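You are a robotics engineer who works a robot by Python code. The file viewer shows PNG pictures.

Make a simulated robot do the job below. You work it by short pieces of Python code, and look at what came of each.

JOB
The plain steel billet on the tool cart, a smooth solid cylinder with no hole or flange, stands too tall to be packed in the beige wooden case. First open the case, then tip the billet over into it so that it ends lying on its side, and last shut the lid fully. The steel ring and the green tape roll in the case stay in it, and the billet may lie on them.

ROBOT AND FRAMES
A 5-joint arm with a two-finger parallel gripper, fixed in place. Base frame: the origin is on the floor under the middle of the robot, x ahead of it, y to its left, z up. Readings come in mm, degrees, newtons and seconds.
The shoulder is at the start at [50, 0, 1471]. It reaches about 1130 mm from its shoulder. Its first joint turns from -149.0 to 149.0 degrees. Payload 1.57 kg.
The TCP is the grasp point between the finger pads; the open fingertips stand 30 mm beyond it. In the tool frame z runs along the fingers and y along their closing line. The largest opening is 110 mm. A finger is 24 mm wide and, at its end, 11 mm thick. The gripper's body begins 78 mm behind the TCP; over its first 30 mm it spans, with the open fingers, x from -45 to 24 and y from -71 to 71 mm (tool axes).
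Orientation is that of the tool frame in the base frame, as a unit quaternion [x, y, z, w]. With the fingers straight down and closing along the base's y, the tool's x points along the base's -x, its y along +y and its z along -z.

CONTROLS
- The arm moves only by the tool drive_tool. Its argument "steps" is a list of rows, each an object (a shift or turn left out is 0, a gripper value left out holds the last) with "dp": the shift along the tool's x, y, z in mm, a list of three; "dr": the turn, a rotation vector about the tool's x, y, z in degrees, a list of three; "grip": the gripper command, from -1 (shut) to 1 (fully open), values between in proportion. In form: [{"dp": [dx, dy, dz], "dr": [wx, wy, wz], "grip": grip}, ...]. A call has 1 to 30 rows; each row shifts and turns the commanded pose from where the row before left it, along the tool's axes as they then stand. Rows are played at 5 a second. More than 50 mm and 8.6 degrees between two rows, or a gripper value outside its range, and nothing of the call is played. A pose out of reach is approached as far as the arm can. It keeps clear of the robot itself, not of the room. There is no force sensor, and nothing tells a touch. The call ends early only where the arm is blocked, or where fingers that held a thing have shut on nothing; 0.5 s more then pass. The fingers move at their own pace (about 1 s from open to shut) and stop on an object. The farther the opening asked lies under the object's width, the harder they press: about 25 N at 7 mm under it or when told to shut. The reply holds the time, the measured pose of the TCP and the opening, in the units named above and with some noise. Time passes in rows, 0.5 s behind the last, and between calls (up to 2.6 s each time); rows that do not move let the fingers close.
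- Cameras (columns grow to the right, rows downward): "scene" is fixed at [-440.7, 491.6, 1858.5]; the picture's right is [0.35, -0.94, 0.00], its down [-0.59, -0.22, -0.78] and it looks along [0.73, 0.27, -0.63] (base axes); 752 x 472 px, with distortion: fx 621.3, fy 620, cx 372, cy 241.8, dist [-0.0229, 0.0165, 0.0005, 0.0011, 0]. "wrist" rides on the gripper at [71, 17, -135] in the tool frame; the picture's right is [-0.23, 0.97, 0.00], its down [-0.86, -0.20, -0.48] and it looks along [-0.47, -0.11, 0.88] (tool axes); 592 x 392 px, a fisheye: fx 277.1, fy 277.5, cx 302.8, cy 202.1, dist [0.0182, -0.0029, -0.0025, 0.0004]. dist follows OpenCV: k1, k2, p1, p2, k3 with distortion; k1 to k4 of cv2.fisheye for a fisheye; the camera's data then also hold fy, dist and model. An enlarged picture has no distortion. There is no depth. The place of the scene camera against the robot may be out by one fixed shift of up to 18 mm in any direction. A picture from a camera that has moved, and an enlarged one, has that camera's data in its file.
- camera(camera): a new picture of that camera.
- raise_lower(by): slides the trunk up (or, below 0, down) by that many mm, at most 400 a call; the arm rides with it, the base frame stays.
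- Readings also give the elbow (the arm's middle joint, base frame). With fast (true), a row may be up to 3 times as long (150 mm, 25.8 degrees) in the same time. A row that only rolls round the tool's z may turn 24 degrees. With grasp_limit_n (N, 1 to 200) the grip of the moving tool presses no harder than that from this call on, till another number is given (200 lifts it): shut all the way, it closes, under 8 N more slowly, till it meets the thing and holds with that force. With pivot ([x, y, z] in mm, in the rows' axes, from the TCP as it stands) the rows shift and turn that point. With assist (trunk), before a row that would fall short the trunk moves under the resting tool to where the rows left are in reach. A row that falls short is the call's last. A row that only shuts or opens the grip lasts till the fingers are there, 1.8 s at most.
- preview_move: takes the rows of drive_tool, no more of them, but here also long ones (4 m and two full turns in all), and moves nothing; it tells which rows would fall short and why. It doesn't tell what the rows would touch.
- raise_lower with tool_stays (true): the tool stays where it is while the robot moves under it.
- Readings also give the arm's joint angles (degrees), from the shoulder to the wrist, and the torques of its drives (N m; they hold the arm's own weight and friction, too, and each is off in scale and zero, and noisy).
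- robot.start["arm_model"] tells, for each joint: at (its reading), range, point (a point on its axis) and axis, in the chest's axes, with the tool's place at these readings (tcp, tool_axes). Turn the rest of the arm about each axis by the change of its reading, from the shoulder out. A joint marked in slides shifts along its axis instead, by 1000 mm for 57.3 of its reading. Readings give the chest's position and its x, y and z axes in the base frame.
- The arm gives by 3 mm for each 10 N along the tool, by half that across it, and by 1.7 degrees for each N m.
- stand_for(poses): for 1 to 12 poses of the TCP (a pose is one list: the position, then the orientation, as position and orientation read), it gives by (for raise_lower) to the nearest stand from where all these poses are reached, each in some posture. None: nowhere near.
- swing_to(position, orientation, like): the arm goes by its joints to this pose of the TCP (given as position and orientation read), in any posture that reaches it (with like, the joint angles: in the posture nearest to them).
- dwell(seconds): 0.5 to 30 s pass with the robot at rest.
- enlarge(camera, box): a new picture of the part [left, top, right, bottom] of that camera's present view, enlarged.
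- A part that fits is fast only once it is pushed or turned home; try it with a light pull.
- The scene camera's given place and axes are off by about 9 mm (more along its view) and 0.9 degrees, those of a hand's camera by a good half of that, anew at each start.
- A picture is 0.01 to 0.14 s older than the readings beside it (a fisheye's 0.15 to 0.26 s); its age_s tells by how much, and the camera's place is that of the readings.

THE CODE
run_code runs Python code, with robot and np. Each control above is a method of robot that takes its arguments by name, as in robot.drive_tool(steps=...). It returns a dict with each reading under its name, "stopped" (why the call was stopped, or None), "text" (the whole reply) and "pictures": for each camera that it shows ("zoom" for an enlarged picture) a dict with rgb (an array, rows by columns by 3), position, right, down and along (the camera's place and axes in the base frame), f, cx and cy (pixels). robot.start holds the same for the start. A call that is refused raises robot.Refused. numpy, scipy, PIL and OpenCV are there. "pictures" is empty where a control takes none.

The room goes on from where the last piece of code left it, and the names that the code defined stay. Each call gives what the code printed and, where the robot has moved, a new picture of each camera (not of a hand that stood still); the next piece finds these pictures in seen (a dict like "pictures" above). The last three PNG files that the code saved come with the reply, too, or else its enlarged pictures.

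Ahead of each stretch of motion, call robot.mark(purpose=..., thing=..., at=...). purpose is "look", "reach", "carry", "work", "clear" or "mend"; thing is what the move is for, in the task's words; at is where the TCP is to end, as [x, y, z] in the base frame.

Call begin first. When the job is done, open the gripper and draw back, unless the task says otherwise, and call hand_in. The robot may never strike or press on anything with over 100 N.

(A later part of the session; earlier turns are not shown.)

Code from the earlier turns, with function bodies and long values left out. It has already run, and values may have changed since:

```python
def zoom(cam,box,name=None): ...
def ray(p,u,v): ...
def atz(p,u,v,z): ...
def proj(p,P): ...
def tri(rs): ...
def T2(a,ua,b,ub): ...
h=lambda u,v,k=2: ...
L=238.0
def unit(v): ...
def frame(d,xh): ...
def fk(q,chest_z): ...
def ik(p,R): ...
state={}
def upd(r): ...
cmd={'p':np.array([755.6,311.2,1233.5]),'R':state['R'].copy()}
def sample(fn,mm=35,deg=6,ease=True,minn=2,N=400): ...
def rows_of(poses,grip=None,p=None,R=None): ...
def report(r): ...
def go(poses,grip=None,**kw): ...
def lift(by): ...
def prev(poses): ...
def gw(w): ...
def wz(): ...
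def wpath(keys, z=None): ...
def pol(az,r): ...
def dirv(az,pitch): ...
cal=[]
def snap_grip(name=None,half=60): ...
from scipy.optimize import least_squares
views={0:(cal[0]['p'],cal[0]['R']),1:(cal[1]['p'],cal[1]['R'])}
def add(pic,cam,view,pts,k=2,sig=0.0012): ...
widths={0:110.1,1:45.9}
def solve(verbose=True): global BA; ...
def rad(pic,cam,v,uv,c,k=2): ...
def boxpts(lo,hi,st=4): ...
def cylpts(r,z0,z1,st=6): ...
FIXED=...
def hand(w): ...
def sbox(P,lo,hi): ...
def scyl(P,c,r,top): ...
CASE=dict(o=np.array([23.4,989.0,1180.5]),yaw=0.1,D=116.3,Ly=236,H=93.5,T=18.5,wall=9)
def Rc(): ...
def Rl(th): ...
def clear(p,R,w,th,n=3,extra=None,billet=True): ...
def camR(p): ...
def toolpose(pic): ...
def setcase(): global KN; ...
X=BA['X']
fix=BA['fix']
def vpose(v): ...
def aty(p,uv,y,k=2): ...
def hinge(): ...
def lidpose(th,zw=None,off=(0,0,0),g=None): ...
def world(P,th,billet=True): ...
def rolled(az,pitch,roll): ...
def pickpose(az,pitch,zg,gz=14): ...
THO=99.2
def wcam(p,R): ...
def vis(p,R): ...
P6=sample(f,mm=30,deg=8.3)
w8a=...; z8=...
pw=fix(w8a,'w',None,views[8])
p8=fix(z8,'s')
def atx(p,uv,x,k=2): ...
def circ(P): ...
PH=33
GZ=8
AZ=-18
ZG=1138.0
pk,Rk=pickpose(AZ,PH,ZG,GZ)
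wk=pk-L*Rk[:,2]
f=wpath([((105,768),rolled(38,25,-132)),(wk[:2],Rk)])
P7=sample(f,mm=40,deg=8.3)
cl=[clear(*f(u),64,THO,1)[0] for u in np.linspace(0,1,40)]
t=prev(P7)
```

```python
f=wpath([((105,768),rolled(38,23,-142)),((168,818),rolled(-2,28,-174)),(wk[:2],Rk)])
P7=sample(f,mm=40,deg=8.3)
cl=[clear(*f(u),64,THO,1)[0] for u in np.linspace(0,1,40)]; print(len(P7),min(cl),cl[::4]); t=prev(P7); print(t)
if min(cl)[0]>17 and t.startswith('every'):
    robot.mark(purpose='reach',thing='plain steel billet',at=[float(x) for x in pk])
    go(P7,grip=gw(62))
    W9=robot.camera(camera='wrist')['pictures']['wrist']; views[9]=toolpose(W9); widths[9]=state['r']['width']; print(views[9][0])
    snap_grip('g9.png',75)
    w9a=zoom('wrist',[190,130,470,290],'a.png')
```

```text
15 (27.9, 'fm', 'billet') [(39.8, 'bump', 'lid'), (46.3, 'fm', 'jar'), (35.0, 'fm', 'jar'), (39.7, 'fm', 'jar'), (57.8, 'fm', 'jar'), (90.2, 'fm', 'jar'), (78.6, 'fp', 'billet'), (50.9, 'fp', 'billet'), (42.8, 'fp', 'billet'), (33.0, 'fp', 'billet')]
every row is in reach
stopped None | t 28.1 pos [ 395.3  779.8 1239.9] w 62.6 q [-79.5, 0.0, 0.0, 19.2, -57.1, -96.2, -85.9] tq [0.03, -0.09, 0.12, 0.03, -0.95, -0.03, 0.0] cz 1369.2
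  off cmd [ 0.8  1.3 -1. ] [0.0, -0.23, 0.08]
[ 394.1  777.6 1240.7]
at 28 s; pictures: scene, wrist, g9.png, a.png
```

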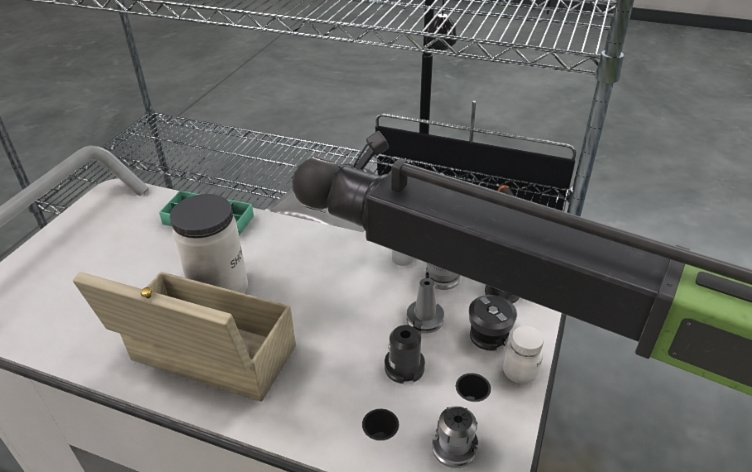

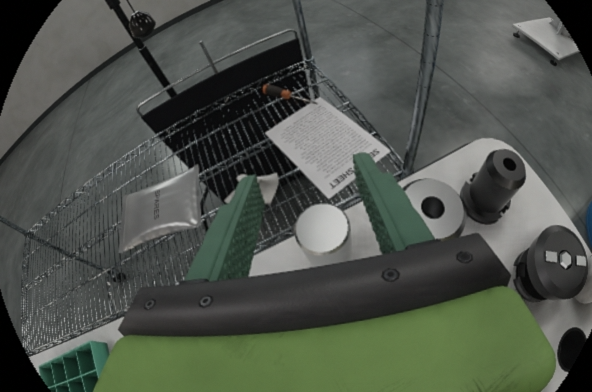

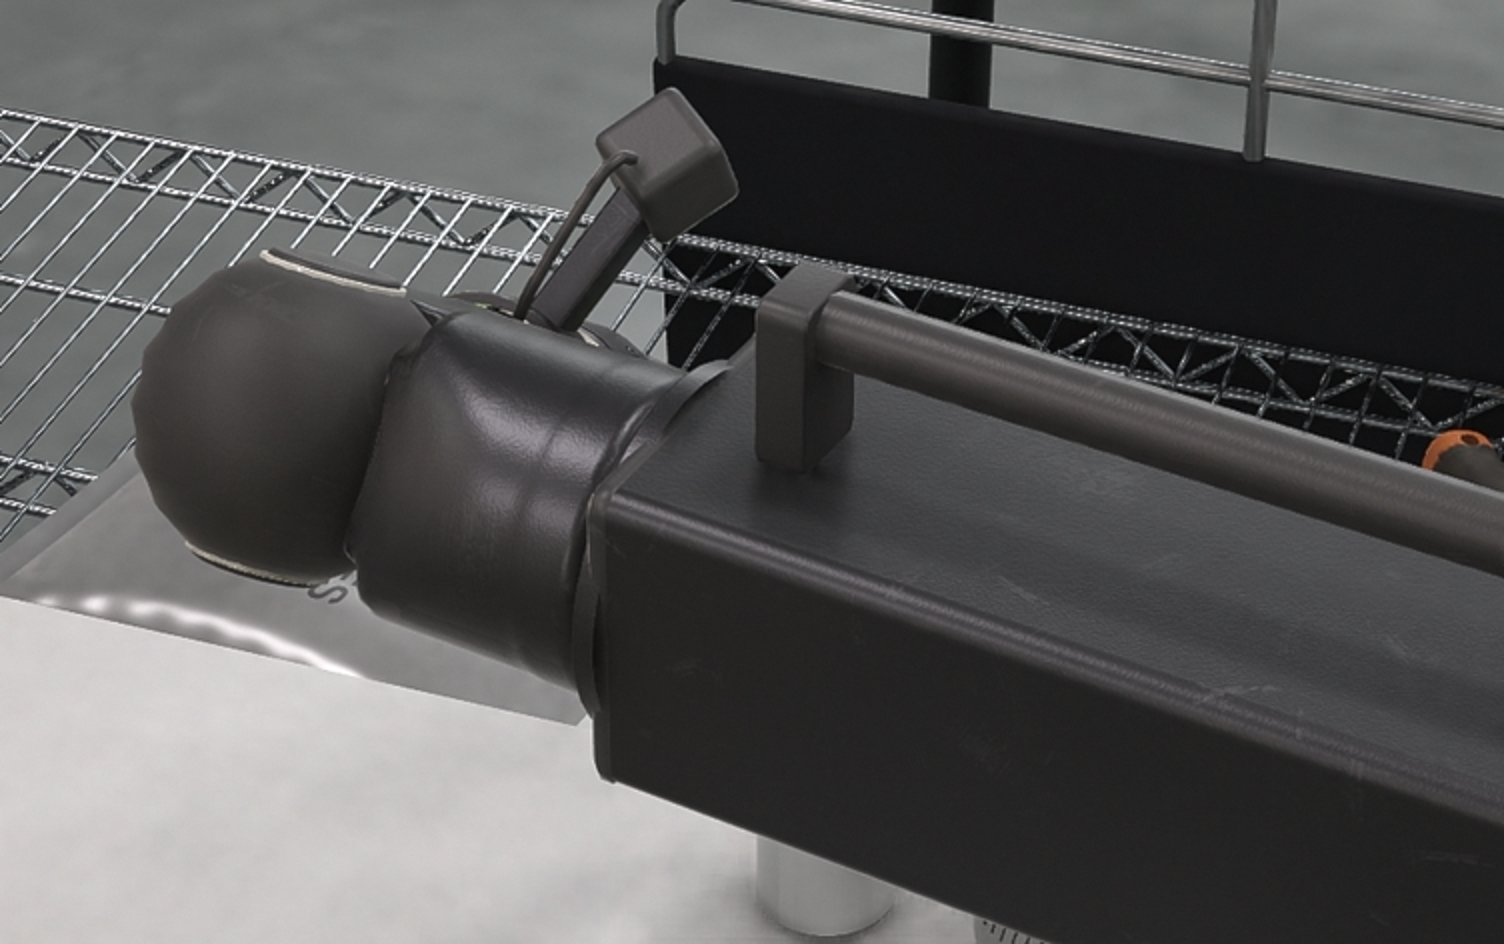

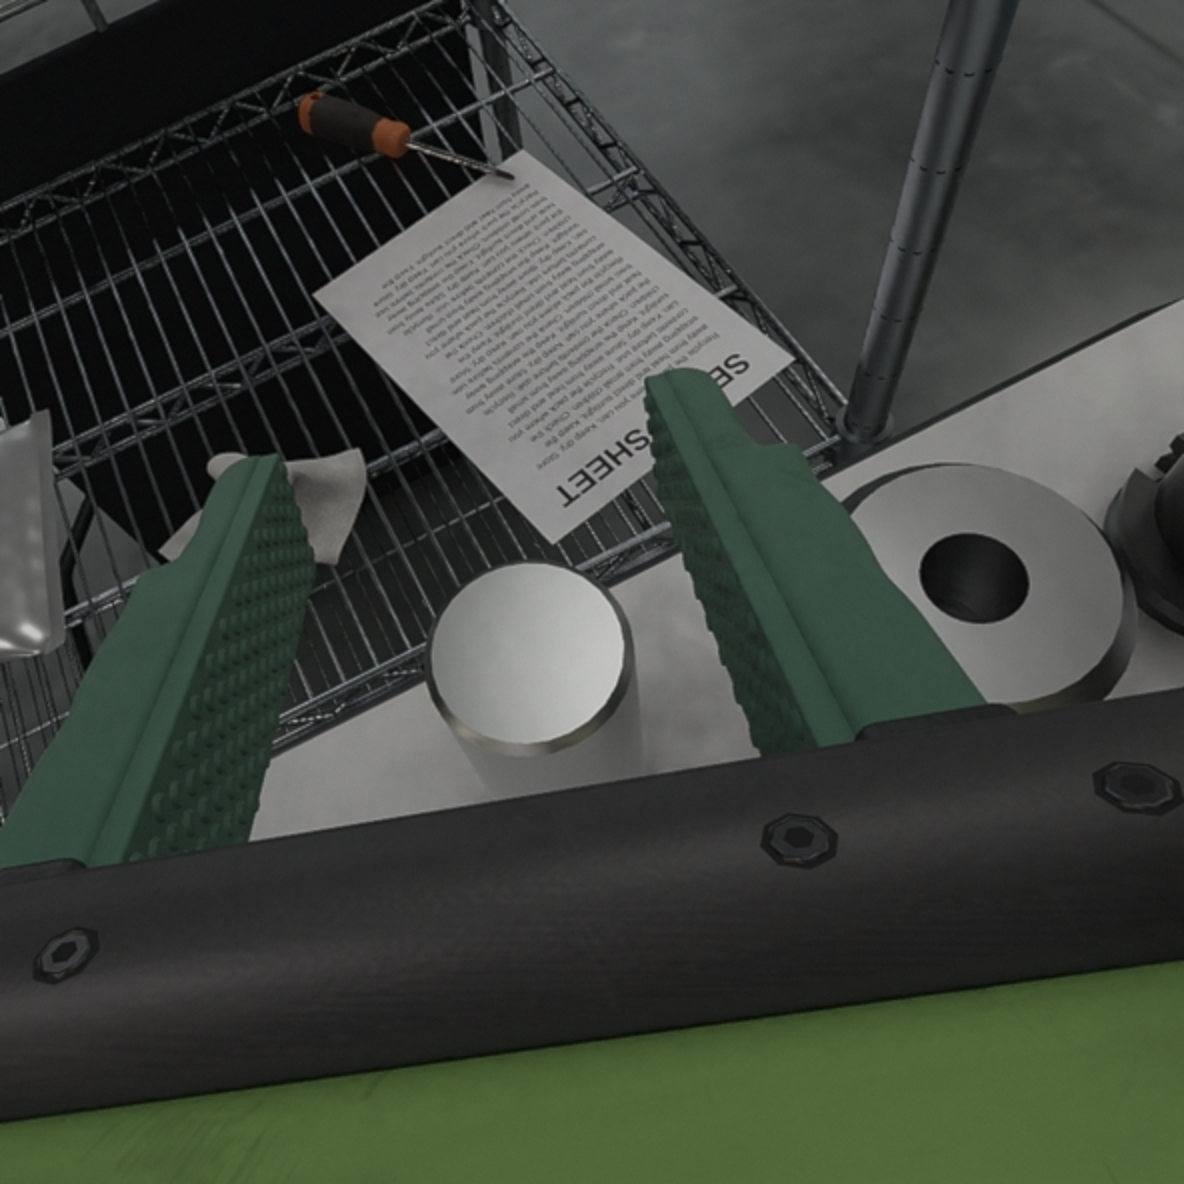

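```python
p9=fix(w9a,'w',None,views[9])
c_,d_=circ(np.array([atz(p9,*h(*u),X['billet'][2]) for u in [(431,652),(528,562),(624,650),(526,743)]])); print(c_,d_,X['billet'])
print('knurl',atz(p9,*h(974,578),X['knurl'][2]),X['knurl'])
P_,R_=views[9]; print('billet centre in tool after descent',R_.T@(np.r_[c_,1137.3]-(P_+[0,0,-98])))
print([clear(cmd['p']+[0,0,-dz],cmd['R'],62.6,THO,3) for dz in (50,75,98)])
# billet in the tool
up_t=Rk.T@[0,0,1]; BC=np.array([0,0,GZ]); Bf=frame(up_t,[0,1,0])
BP={'load':BC+np.r_[cylpts(21,-52.7,52.7),cylpts(10,-52.7,52.7,200)]@Bf.T}
def placepose(x,y,z,b=90-PH):
    R=rolled(90+CASE['yaw'],b,0); return np.array([x,y,z])-R@BC,R
pl,Rpl=placepose(87,1005,1130); wl=pl-L*Rpl[:,2]; print(Rpl@up_t,wl,ik(pl,Rpl),clear(pl,Rpl,50,THO,6,BP))
```

```text
[396.9 774.2] 37.9 [ 400.9  776.4 1189.9]
knurl [ 371.8  689.6 1179.6] [ 375.8  691.8 1179.6]
billet centre in tool after descent [-2.6  2.3  6. ]
[[(10.3, 'fm', 'billet'), (10.3, 'fp', 'billet'), (12.3, 'fp', 'knurl')], [(9.5, 'fp', 'knurl'), (10.3, 'fm', 'billet'), (10.3, 'fp', 'billet')], [(9.5, 'fp', 'knurl'), (10.3, 'fm', 'billet'), (10.3, 'fp', 'billet')]]
[ 0. -1.  0.] [  87.5  871.  1336.3] [  87.5  871.9 1336.3    1.7  -57.    -3.2] [(4.8, 'body', 'lid'), (6.7, 'fm', 'front'), (11.7, 'body', 'back'), (11.7, 'body', 'front'), (18.5, 'fp', 'back'), (18.6, 'cam', 'near')]
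at 28 s; pictures: none, as the robot has not moved
```

```python
robot.mark(purpose='reach',thing='plain steel billet',at=[float(x) for x in pk])
r=lift(-97.5)
if r['stopped'] is None:
    q=(cmd['p']+[-2.2,-1.2,0],cmd['R'])
    go([q,q],grip=[-1,-1],grasp_limit_n=200)
    W10=robot.camera(camera='wrist')['pictures']['wrist']; print(toolpose(W10)[0])
    w10a=zoom('wrist',[200,60,420,280],'a.png')
```

```text
stopped None | t 29.8 pos [ 397.4  779.8 1142.6] w 62.6 q [-79.5, 0.0, 0.0, 19.2, -57.1, -96.1, -85.9] tq [-0.22, -0.09, 0.13, 0.01, -0.94, -0.04, 0.01] cz 1270.5
  off cmd [ 2.9  1.3 -0.8] [-0.01, -0.33, 0.09]
stopped None | t 30.8 pos [ 395.7  778.5 1142.7] w 41.7 q [-79.6, 0.0, 0.0, 19.1, -57.2, -96.1, -85.9] tq [-2.05, -0.09, 0.1, -2.1, -0.41, -0.51, 0.0] cz 1270.5
  off cmd [ 3.4  1.2 -0.7] [0.11, -0.51, 0.29]
[ 395.1  776.7 1141.8]
at 31 s; pictures: scene, wrist, a.png
```

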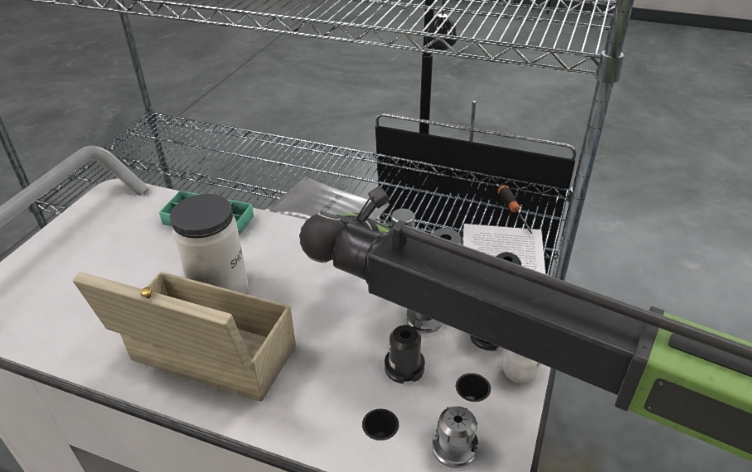

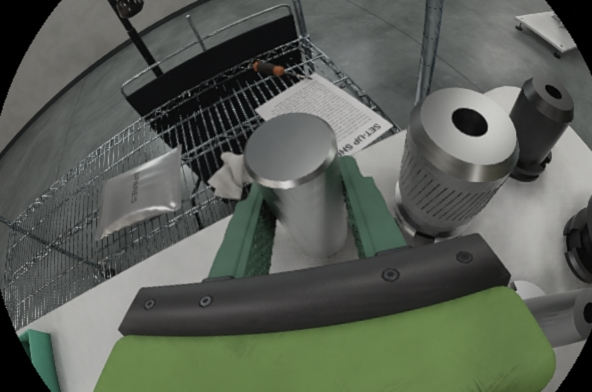

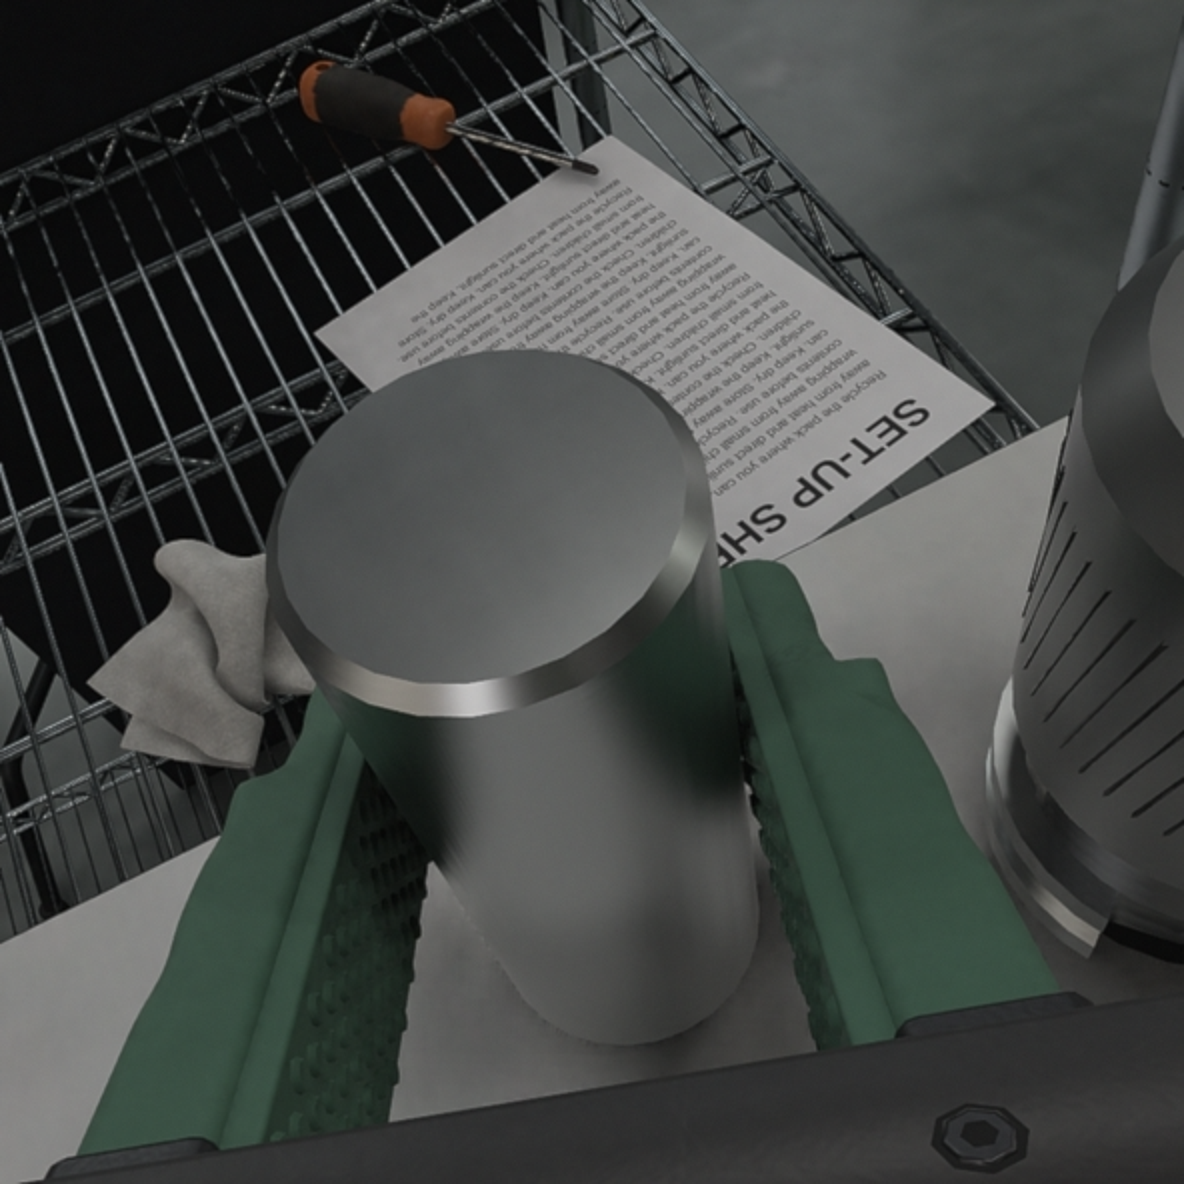

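```python
robot.mark(purpose='carry',thing='plain steel billet',at=[float(x) for x in pl])
r=lift(155)
W11=robot.camera(camera='wrist')['pictures']['wrist']; print(toolpose(W11)[0])
w11a=zoom('wrist',[200,60,420,280],'a.png')
f=wpath([((150,812),rolled(18,36,-128)),((108,826),rolled(62,46,-55)),(wl[:2],Rpl)])
P8=sample(f,mm=28,deg=8)
cl=[clear(*f(u),42,THO,1,BP)[0] for u in np.linspace(0,1,40)]; print(len(P8),min(cl),cl[::3]); print([ik(*P)[3:].round().tolist() for P in P8[::2]])
```

```text
stopped None | t 33.0 pos [ 395.2  778.6 1297.6] w 41.7 q [-79.6, 0.0, 0.0, 19.1, -57.0, -96.2, -85.9] tq [0.14, -0.09, 0.15, -0.25, -2.87, -0.1, 0.01] cz 1428.1
  off cmd [ 2.9  1.3 -0.8] [-0.1, -0.21, 0.03]
[ 394.6  776.1 1297.8]
20 (-18.7, 'load', 'jar') [(70.5, 'load', 'knurl'), (80.5, 'load', 'knurl'), (102.4, 'fp', 'knurl'), (124.4, 'fp', 'knurl'), (129.9, 'load', 'jar'), (92.3, 'load', 'jar'), (54.8, 'load', 'jar'), (22.3, 'load', 'jar'), (-2.5, 'load', 'jar'), (-18.7, 'load', 'jar'), (-12.6, 'load', 'jar'), (5.7, 'fm', 'jar'), (23.2, 'fm', 'jar'), (19.5, 'body', 'lid')]
[[-56.0, -95.0, -84.0], [-54.0, -87.0, -74.0], [-53.0, -77.0, -62.0], [-51.0, -68.0, -51.0], [-45.0, -61.0, -41.0], [-36.0, -55.0, -34.0], [-26.0, -51.0, -27.0], [-17.0, -51.0, -19.0], [-7.0, -55.0, -11.0], [0.0, -57.0, -5.0]]
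at 33 s; pictures: scene, wrist, a.png
```

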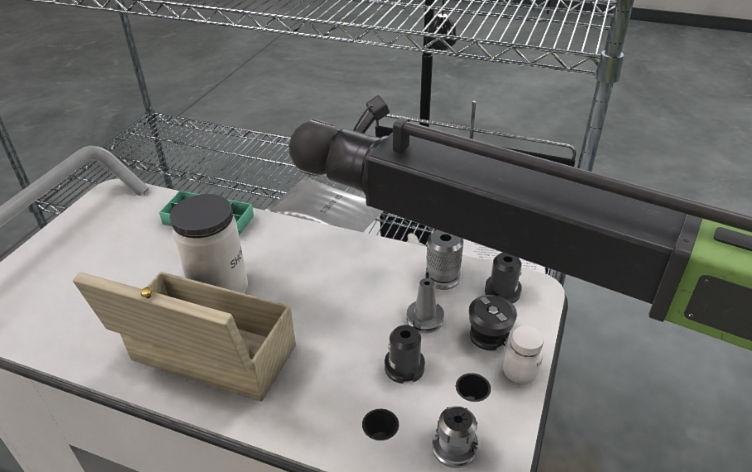

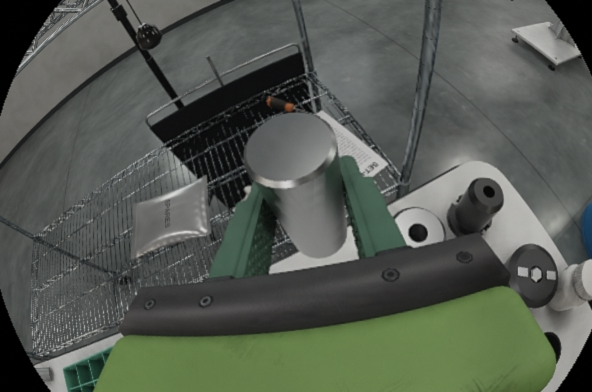

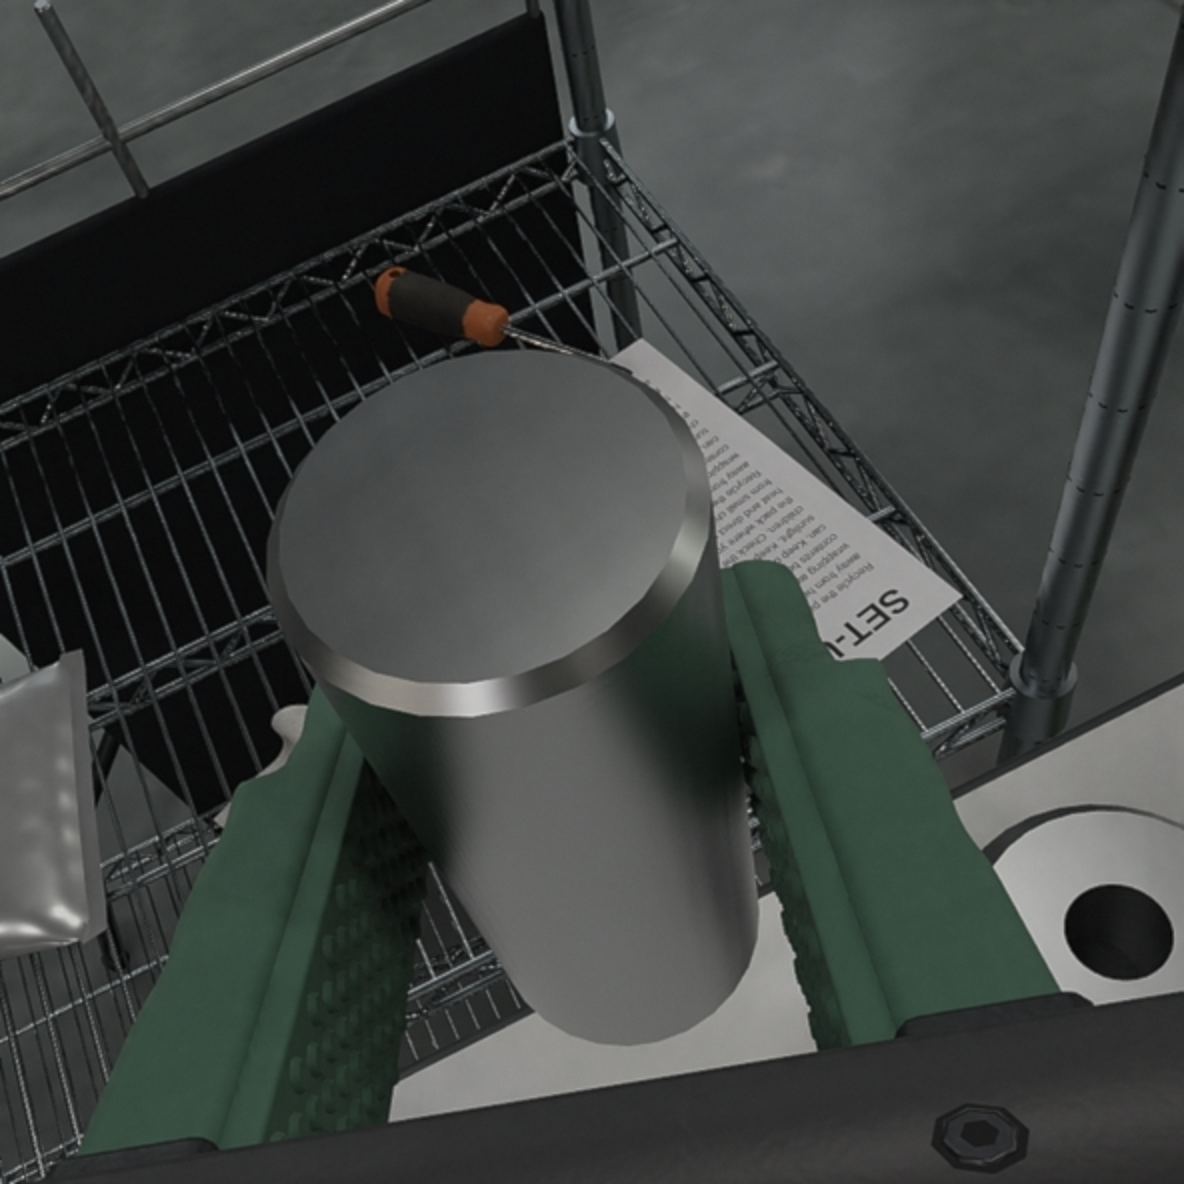

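```python
tp=toolpose(W11); pb=fix(w11a,'w',None,tp)
def tray(pic,pose,uv):
    o,d=ray(pic,*h(*uv)); return pose[1].T@(o-pose[0]),pose[1].T@d
top=[(278,545),(400,372),(500,350),(620,377),(686,480),(640,600),(540,668),(450,683),(350,661),(295,605)]
side=[(722,580),(742,760),(757,920),(345,727),(440,866),(520,993)]
bot=[(625,1045),(560,1030),(700,1024)]
def bres(x):
    c=x[:3]; u=unit([np.cos(x[3]),x[4],-np.sin(x[3])]); out=[]
    for uv in top:
        o,d=tray(pb,tp,uv); t=c+52.7*u; P=o+d*((t-o)@u)/(d@u); out.append(np.linalg.norm(P-t)-19)
    for uv in side:
        o,d=tray(pb,tp,uv); out.append(abs((o-c)@unit(np.cross(d,u)))-21)
    for uv in bot:
        o,d=tray(pb,tp,uv); t=c-50.7*u; P=o+d*((t-o)@u)/(d@u); out.append(np.linalg.norm(P-t)-21)
    return np.array(out)
so=least_squares(bres,[0,0,8,np.radians(33),0]); print(so.x[:3],np.degrees(so.x[3:]),np.abs(so.fun).max())
for keys in ([((150,800),rolled(18,34,-128)),((102,795),rolled(62,41,-55)),((89,835),rolled(85,50,-13))],
             [((148,795),rolled(18,34,-125)),((100,785),rolled(62,40,-52)),((89,828),rolled(86,49,-10))]):
    f=wpath(keys+[(wl[:2],Rpl)]); P8=sample(f,mm=28,deg=8)
    cl=[clear(*f(u),42,THO,1,BP)[0] for u in np.linspace(0,1,40)]; print(len(P8),min(cl),cl[15::3])
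```

```text
[-4.1 -0.1  7.2] [32.4  0.2] 0.5388453876809471
21 (-2.6, 'load', 'jar') [(101.5, 'load', 'jar'), (68.8, 'load', 'jar'), (41.2, 'load', 'jar'), (15.1, 'load', 'jar'), (-2.5, 'load', 'jar'), (6.1, 'load', 'jar'), (24.3, 'fm', 'jar'), (32.2, 'body', 'lid'), (19.5, 'body', 'lid')]
21 (4.1, 'load', 'jar') [(110.4, 'load', 'jar'), (78.8, 'load', 'jar'), (51.2, 'load', 'jar'), (25.9, 'load', 'jar'), (5.1, 'load', 'jar'), (10.2, 'load', 'jar'), (28.7, 'load', 'jar'), (32.5, 'body', 'lid'), (19.5, 'body', 'lid')]
at 33 s; pictures: none, as the robot has not moved
```

```python
BC=np.array([-3.3,0,7.2]); PHb=32.6; up_t=np.array([np.cos(np.radians(PHb)),0,-np.sin(np.radians(PHb))]); Bf=frame(up_t,[0,1,0])
BP={'load':BC+np.r_[cylpts(21,-52.7,52.7),cylpts(10,-52.7,52.7,200)]@Bf.T}
cmd['p']=cmd['p']+[2,0,-0.8]
pl,Rpl=placepose(87,1005,1130,90-PHb); wl=pl-L*Rpl[:,2]; print(wl,wz())
cands=([((160,812),rolled(15,44,-125)),((116,798),rolled(62,52,-48)),((93,832),rolled(86,56,-9))],
       [((160,808),rolled(15,44,-122)),((114,788),rolled(64,52,-42)),((92,828),rolled(88,56,-6))],
       [((155,805),rolled(20,44,-115)),((102,800),rolled(78,54,-22))])
best=None
for keys in cands:
    f=wpath(keys+[(wl[:2],Rpl)]); P8=sample(f,mm=28,deg=8)
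    cl=[clear(*f(u),42,THO,1,BP)[0] for u in np.linspace(0,1,40)]; print(len(P8),min(cl[:36]),cl[9::3])
```

```text
[  87.5  870.1 1334.8] 1427.2358897884972
19 (17.7, 'fp', 'front') [(96.6, 'fp', 'knurl'), (113.0, 'fp', 'knurl'), (112.7, 'load', 'jar'), (84.2, 'load', 'jar'), (58.7, 'load', 'jar'), (38.3, 'load', 'jar'), (24.1, 'load', 'jar'), (21.2, 'load', 'jar'), (24.5, 'fp', 'front'), (24.1, 'fm', 'front'), (19.3, 'body', 'lid')]
20 (18.7, 'fp', 'front') [(93.4, 'fp', 'knurl'), (108.0, 'fp', 'knurl'), (120.2, 'load', 'table'), (94.8, 'load', 'jar'), (71.3, 'load', 'jar'), (51.6, 'load', 'jar'), (36.4, 'load', 'jar'), (24.0, 'fp', 'front'), (29.3, 'fp', 'front'), (23.5, 'fm', 'front'), (19.3, 'body', 'lid')]
20 (19.7, 'fp', 'front') [(100.1, 'fp', 'knurl'), (114.0, 'fp', 'knurl'), (120.4, 'load', 'jar'), (97.9, 'load', 'jar'), (79.4, 'load', 'jar'), (65.5, 'load', 'jar'), (49.7, 'fp', 'front'), (23.3, 'fp', 'front'), (23.8, 'fp', 'front'), (25.3, 'fm', 'front'), (19.3, 'body', 'lid')]
at 33 s; pictures: none, as the robot has not moved
```

```python
P8=sample(f,mm=26,deg=7)
t=prev(P8); print(len(P8),t)
if t.startswith('every'):
    robot.mark(purpose='carry',thing='plain steel billet',at=[float(x) for x in pl])
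    go(P8)
    W12=robot.camera(camera='wrist')['pictures']['wrist']; views[12]=toolpose(W12); widths[12]=state['r']['width']; print(views[12][0])
    w12a=zoom('wrist',[200,60,420,280],'a.png')
    w12b=zoom('wrist',[130,0,470,300],'b.png')
    z12=zoom('scene',[60,170,330,410],'c.png')
```

```text
22 every row is in reach
stopped None | t 38.2 pos [  87.1 1000.4 1226.3] w 41.6 q [-87.6, 0.0, 0.0, 20.2, 1.4, -57.7, -3.1] tq [-0.12, -0.08, 0.15, -0.05, 0.14, 1.43, 0.03] cz 1429.8
  off cmd [ 0.1  2.1 -0.4] [-0.24, -0.25, 0.06]
[  85.8  997.9 1227.1]
at 38 s; pictures: scene, wrist, a.png, b.png, c.png
```

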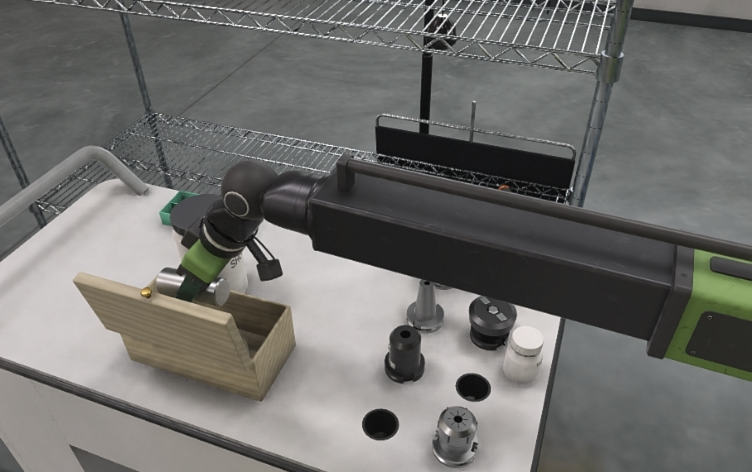

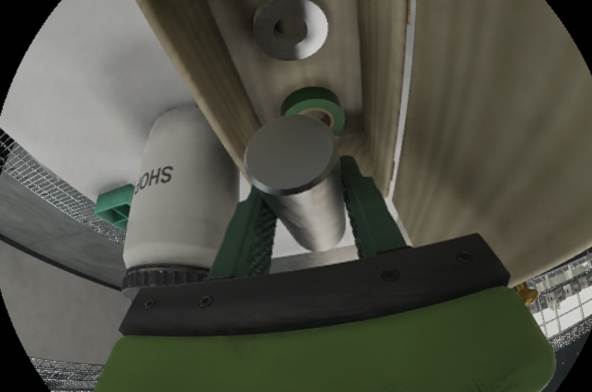

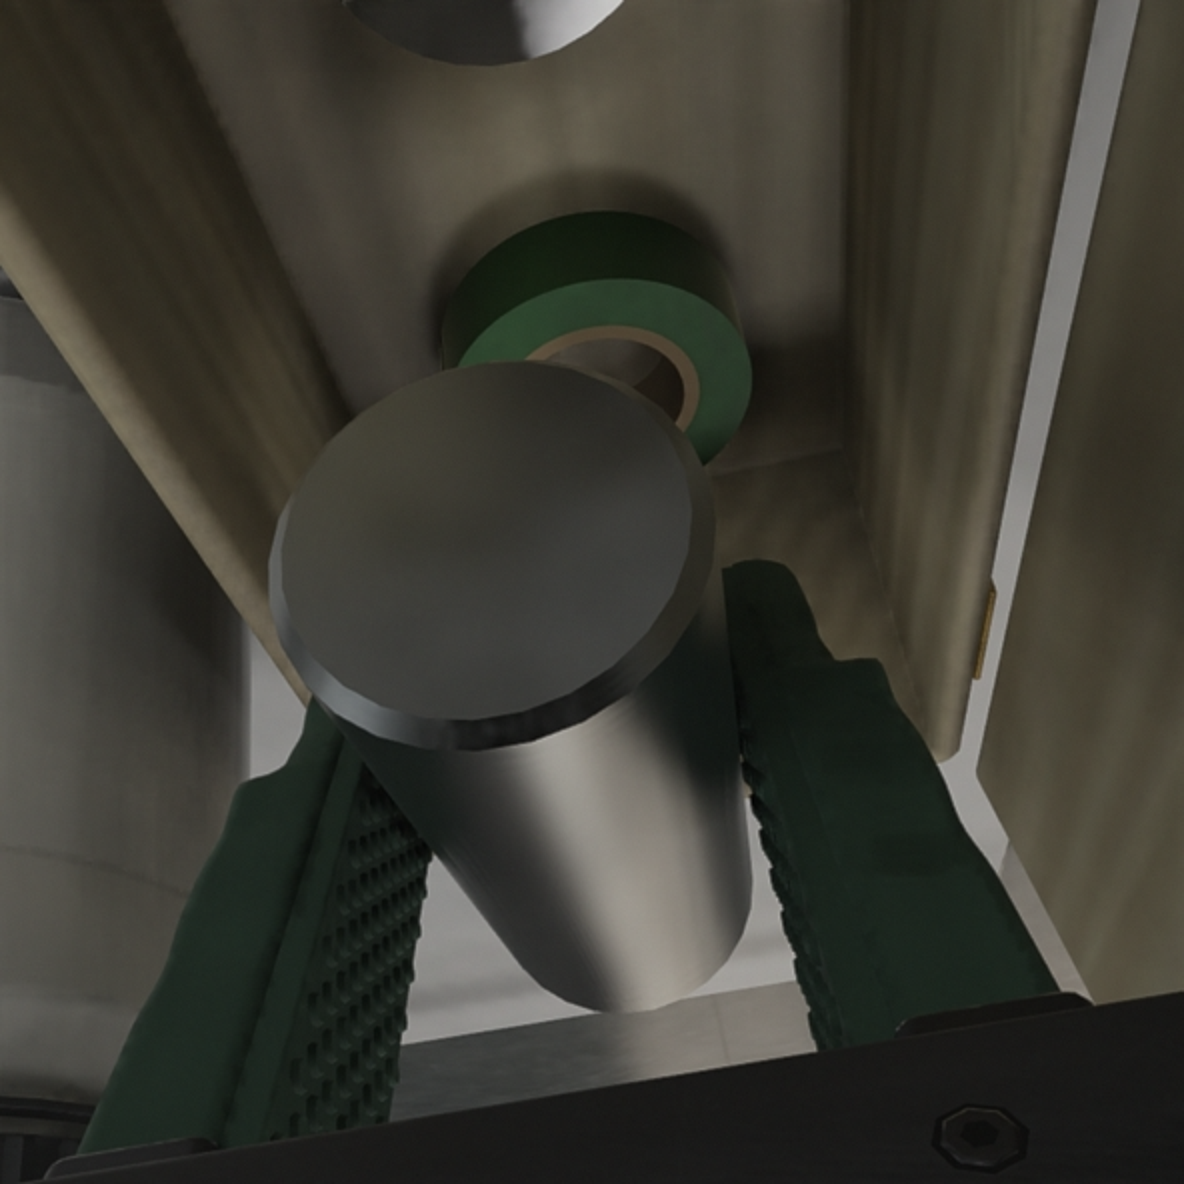

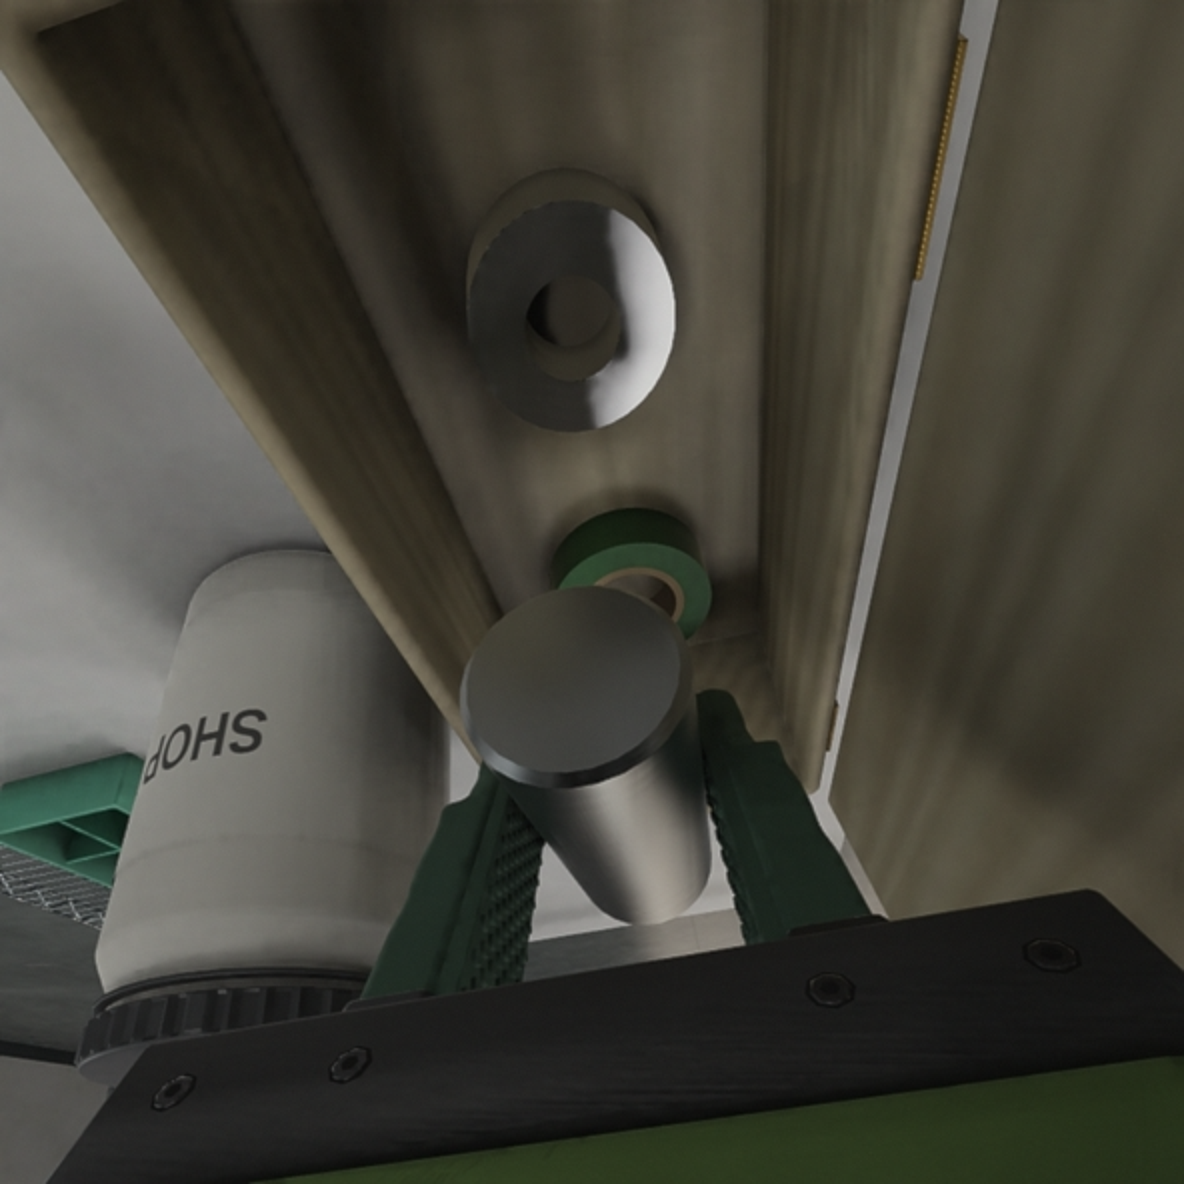

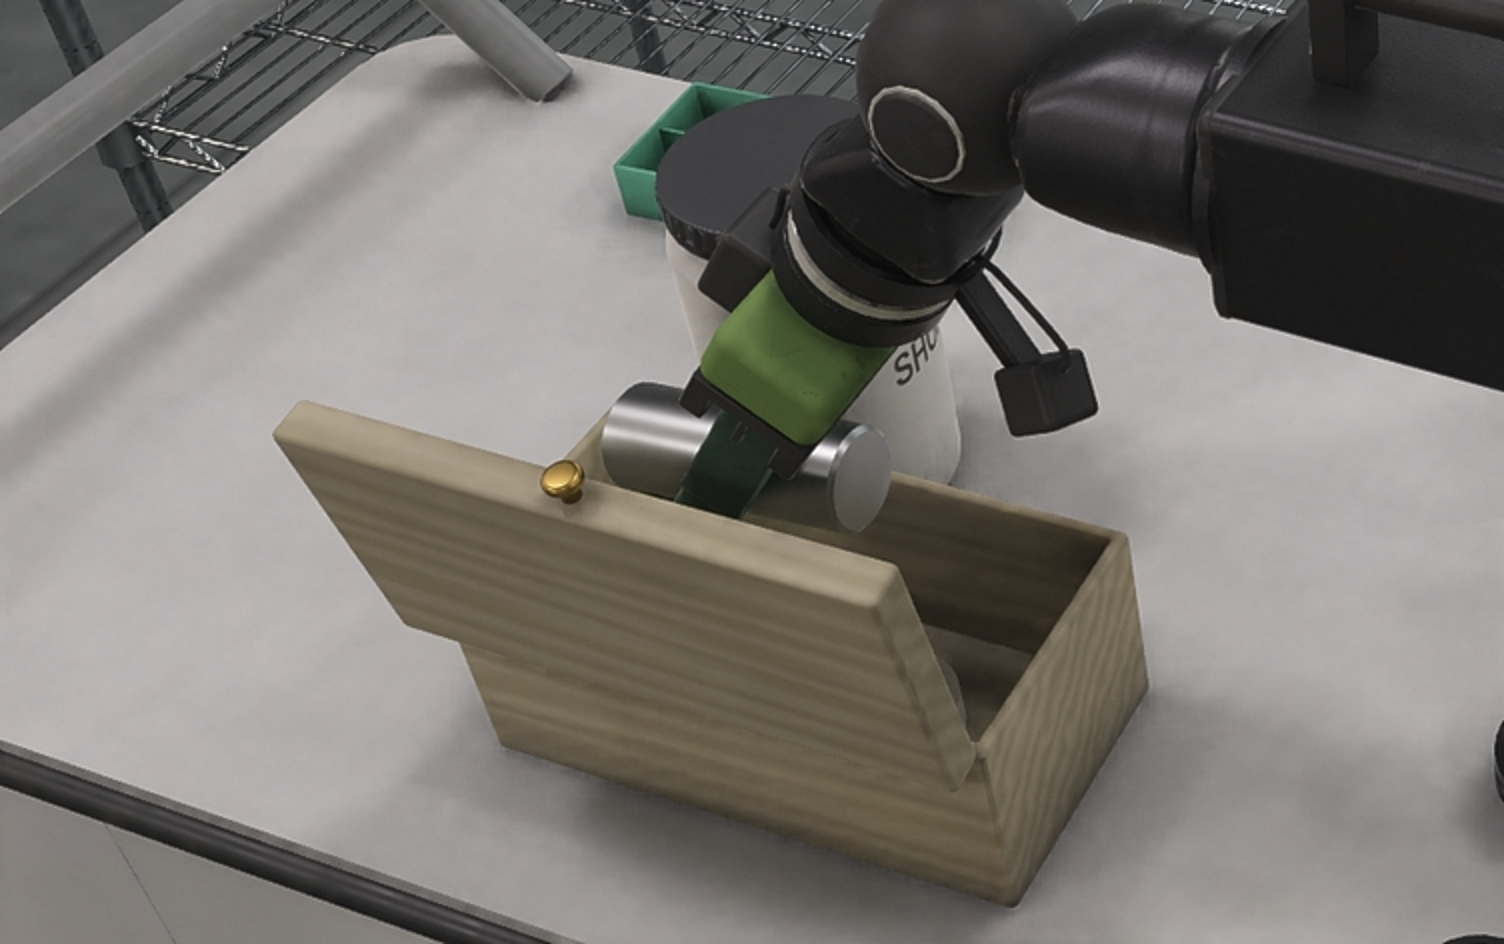

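```python
tp=views[12]; pb=fix(w12a,'w',None,tp)
top=[(281,570),(400,387),(520,360),(620,385),(692,510),(650,635),(560,700),(460,720),(360,697),(297,630)]
side=[(724,600),(742,760),(752,890),(345,737),(432,852),(525,975)]
bot=[(622,1012),(560,1000),(700,988)]
so=least_squares(bres,[0,0,8,np.radians(33),0]); print(so.x[:3],np.degrees(so.x[3:]),np.abs(so.fun).max())
u_=unit([np.cos(so.x[3]),so.x[4],-np.sin(so.x[3])]); print('centre',tp[0]+tp[1]@so.x[:3],'axis',np.round(tp[1]@u_,3).tolist())
q12=fix(w12b,'w',None,tp); print(q12['position'])
for uv in [(36,36),(280,430),(460,705)]: print('front inner',atz(q12,*h(*uv),1176))
for uv in [(0,68),(320,537)]: print('front outer',atz(q12,*h(*uv),1176))
for uv in [(966,0),(880,470),(818,790)]: print('back outer',atz(q12,*h(*uv),1176))
for uv in [(998,0),(900,460),(830,798)]: print('lid edge',atz(q12,*h(*uv),1180))
for z in (1104,1108,1112):
    print(z,'ring',circ(np.array([atz(q12,*h(*u),z) for u in [(468,320),(570,201),(676,310),(575,431)]])),'tape',circ(np.array([atz(pb,*h(*u),z) for u in [(458,365),(520,303),(620,278),(715,308),(751,380),(720,450)]])))
print('ring tri',tri([ray(q12,*h(573,329)),ray(pw,*h(531,580))]))
print('end face s',aty(fix(z12,'s'),(862,480),(tp[0]+tp[1]@(so.x[:3]+52.7*u_))[1]),tp[0]+tp[1]@(so.x[:3]+52.7*u_))
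# half width of the gripper body
g1=fix(cal[3]['pic'],'s'); P3_,R3_=vpose(3)
for uv in [(720,252),(1047,618),(795,205),(1115,572)]:
    o,d=tray(g1,(P3_,R3_),uv); print(o+d*(21.5-o[0])/d[0])
```

```text
[-3.3 -0.1  8.4] [37.   0.3] 0.24901401652936883
centre [  85.9 1005.2 1221.7] axis [-0.002, -0.997, 0.081]
[  71.4  863.4 1301.6]
front inner [ 130.   878.8 1176. ]
front inner [ 131.   928.5 1176. ]
front inner [ 130.2 1015.5 1176. ]
front outer [ 136.4  880.2 1176. ]
front outer [ 136.8  951.5 1176. ]
back outer [  17.   899.6 1176. ]
back outer [  16.2  967.3 1176. ]
back outer [  16.  1113.1 1176. ]
lid edge [  14.7  899.3 1180. ]
lid edge [  14.2  962.7 1180. ]
lid edge [  12.2 1114.2 1180. ]
1104 ring (array([ 76.5, 960.7]), np.float64(55.3)) tape (array([  76.4, 1065.7]), np.float64(64.6))
1108 ring (array([ 76.4, 958.7]), np.float64(54.2)) tape (array([  76.3, 1061.6]), np.float64(63.3))
1112 ring (array([ 76.3, 956.7]), np.float64(53.1)) tape (array([  76.2, 1057.5]), np.float64(62.0))
ring tri (array([  76. ,  955.6, 1109.7]), [1.540895032778371, 1.5408950327781212])
end face s [  87.7  952.7 1227.2] [  85.8  952.7 1226. ]
[ 21.5  54.9 -78.4]
[ 21.5 -55.2 -78.9]
[  21.5   54.6 -101.4]
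[  21.5  -53.5 -101.1]
at 38 s; pictures: none, as the robot has not moved
```

```python
BC=so.x[:3]*[1,0,1]; up_t=unit([np.cos(so.x[3]),0,-np.sin(so.x[3])]); Bf=frame(up_t,[0,1,0])
BP={'load':BC+np.r_[cylpts(21,-52.7,52.7),cylpts(10,-52.7,52.7,200)]@Bf.T}
FIXED['body']=boxpts([-23,-57,-125],[23,57,-78])
pl,Rpl=placepose(81.5,1006,1130,53.0); wl=pl-L*Rpl[:,2]; print(wl,clear(pl,Rpl,52,THO,6,BP))
P9=sample(wpath([(wl[:2],Rpl)]),mm=20,deg=4); t=prev(P9); print(len(P9),t)
if t.startswith('every'):
    robot.mark(purpose='carry',thing='plain steel billet',at=[float(x) for x in pl])
    r=go(P9)
    if r['stopped'] is None:
        lift(pl[2]-cmd['p'][2])
    W13=robot.camera(camera='wrist')['pictures']['wrist']; views[13]=toolpose(W13); print(views[13][0],views[13][0]+views[13][1]@BC)
    w13a=zoom('wrist',[200,60,420,280],'a.png')
    w13b=zoom('wrist',[130,0,470,300],'b.png')
    z13=zoom('scene',[60,170,330,410],'c.png')
```

```text
[  82.1  855.  1324.8] [(5.4, 'body', 'lid'), (5.8, 'body', 'back'), (5.8, 'body', 'front'), (11.2, 'fm', 'front'), (12.0, 'fp', 'back'), (12.9, 'cam', 'near')]
4 every row is in reach
stopped None | t 39.6 pos [  80.8  998.8 1235.9] w 41.6 q [-87.9, 0.0, 0.0, 19.3, 1.4, -53.3, -2.8] tq [-0.41, -0.1, 0.13, 0.04, 0.0, 1.7, 0.03] cz 1429.8
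  off cmd [-0.7  0.5 -1.3] [-0.31, -0.33, 0.02]
stopped None | t 41.2 pos [  81.3  999.5 1135.9] w 41.7 q [-87.9, 0.0, 0.0, 19.2, 1.3, -52.7, -2.8] tq [-0.44, -0.07, 0.13, -0.94, 0.07, 0.83, 0.0] cz 1324.7
  off cmd [-0.2  1.2  1.2] [0.28, -0.41, -0.01]
[  80.5  998.9 1137.6] [  80.5 1006.6 1132.9]
at 41 s; pictures: scene, wrist, a.png, b.png, c.png
```

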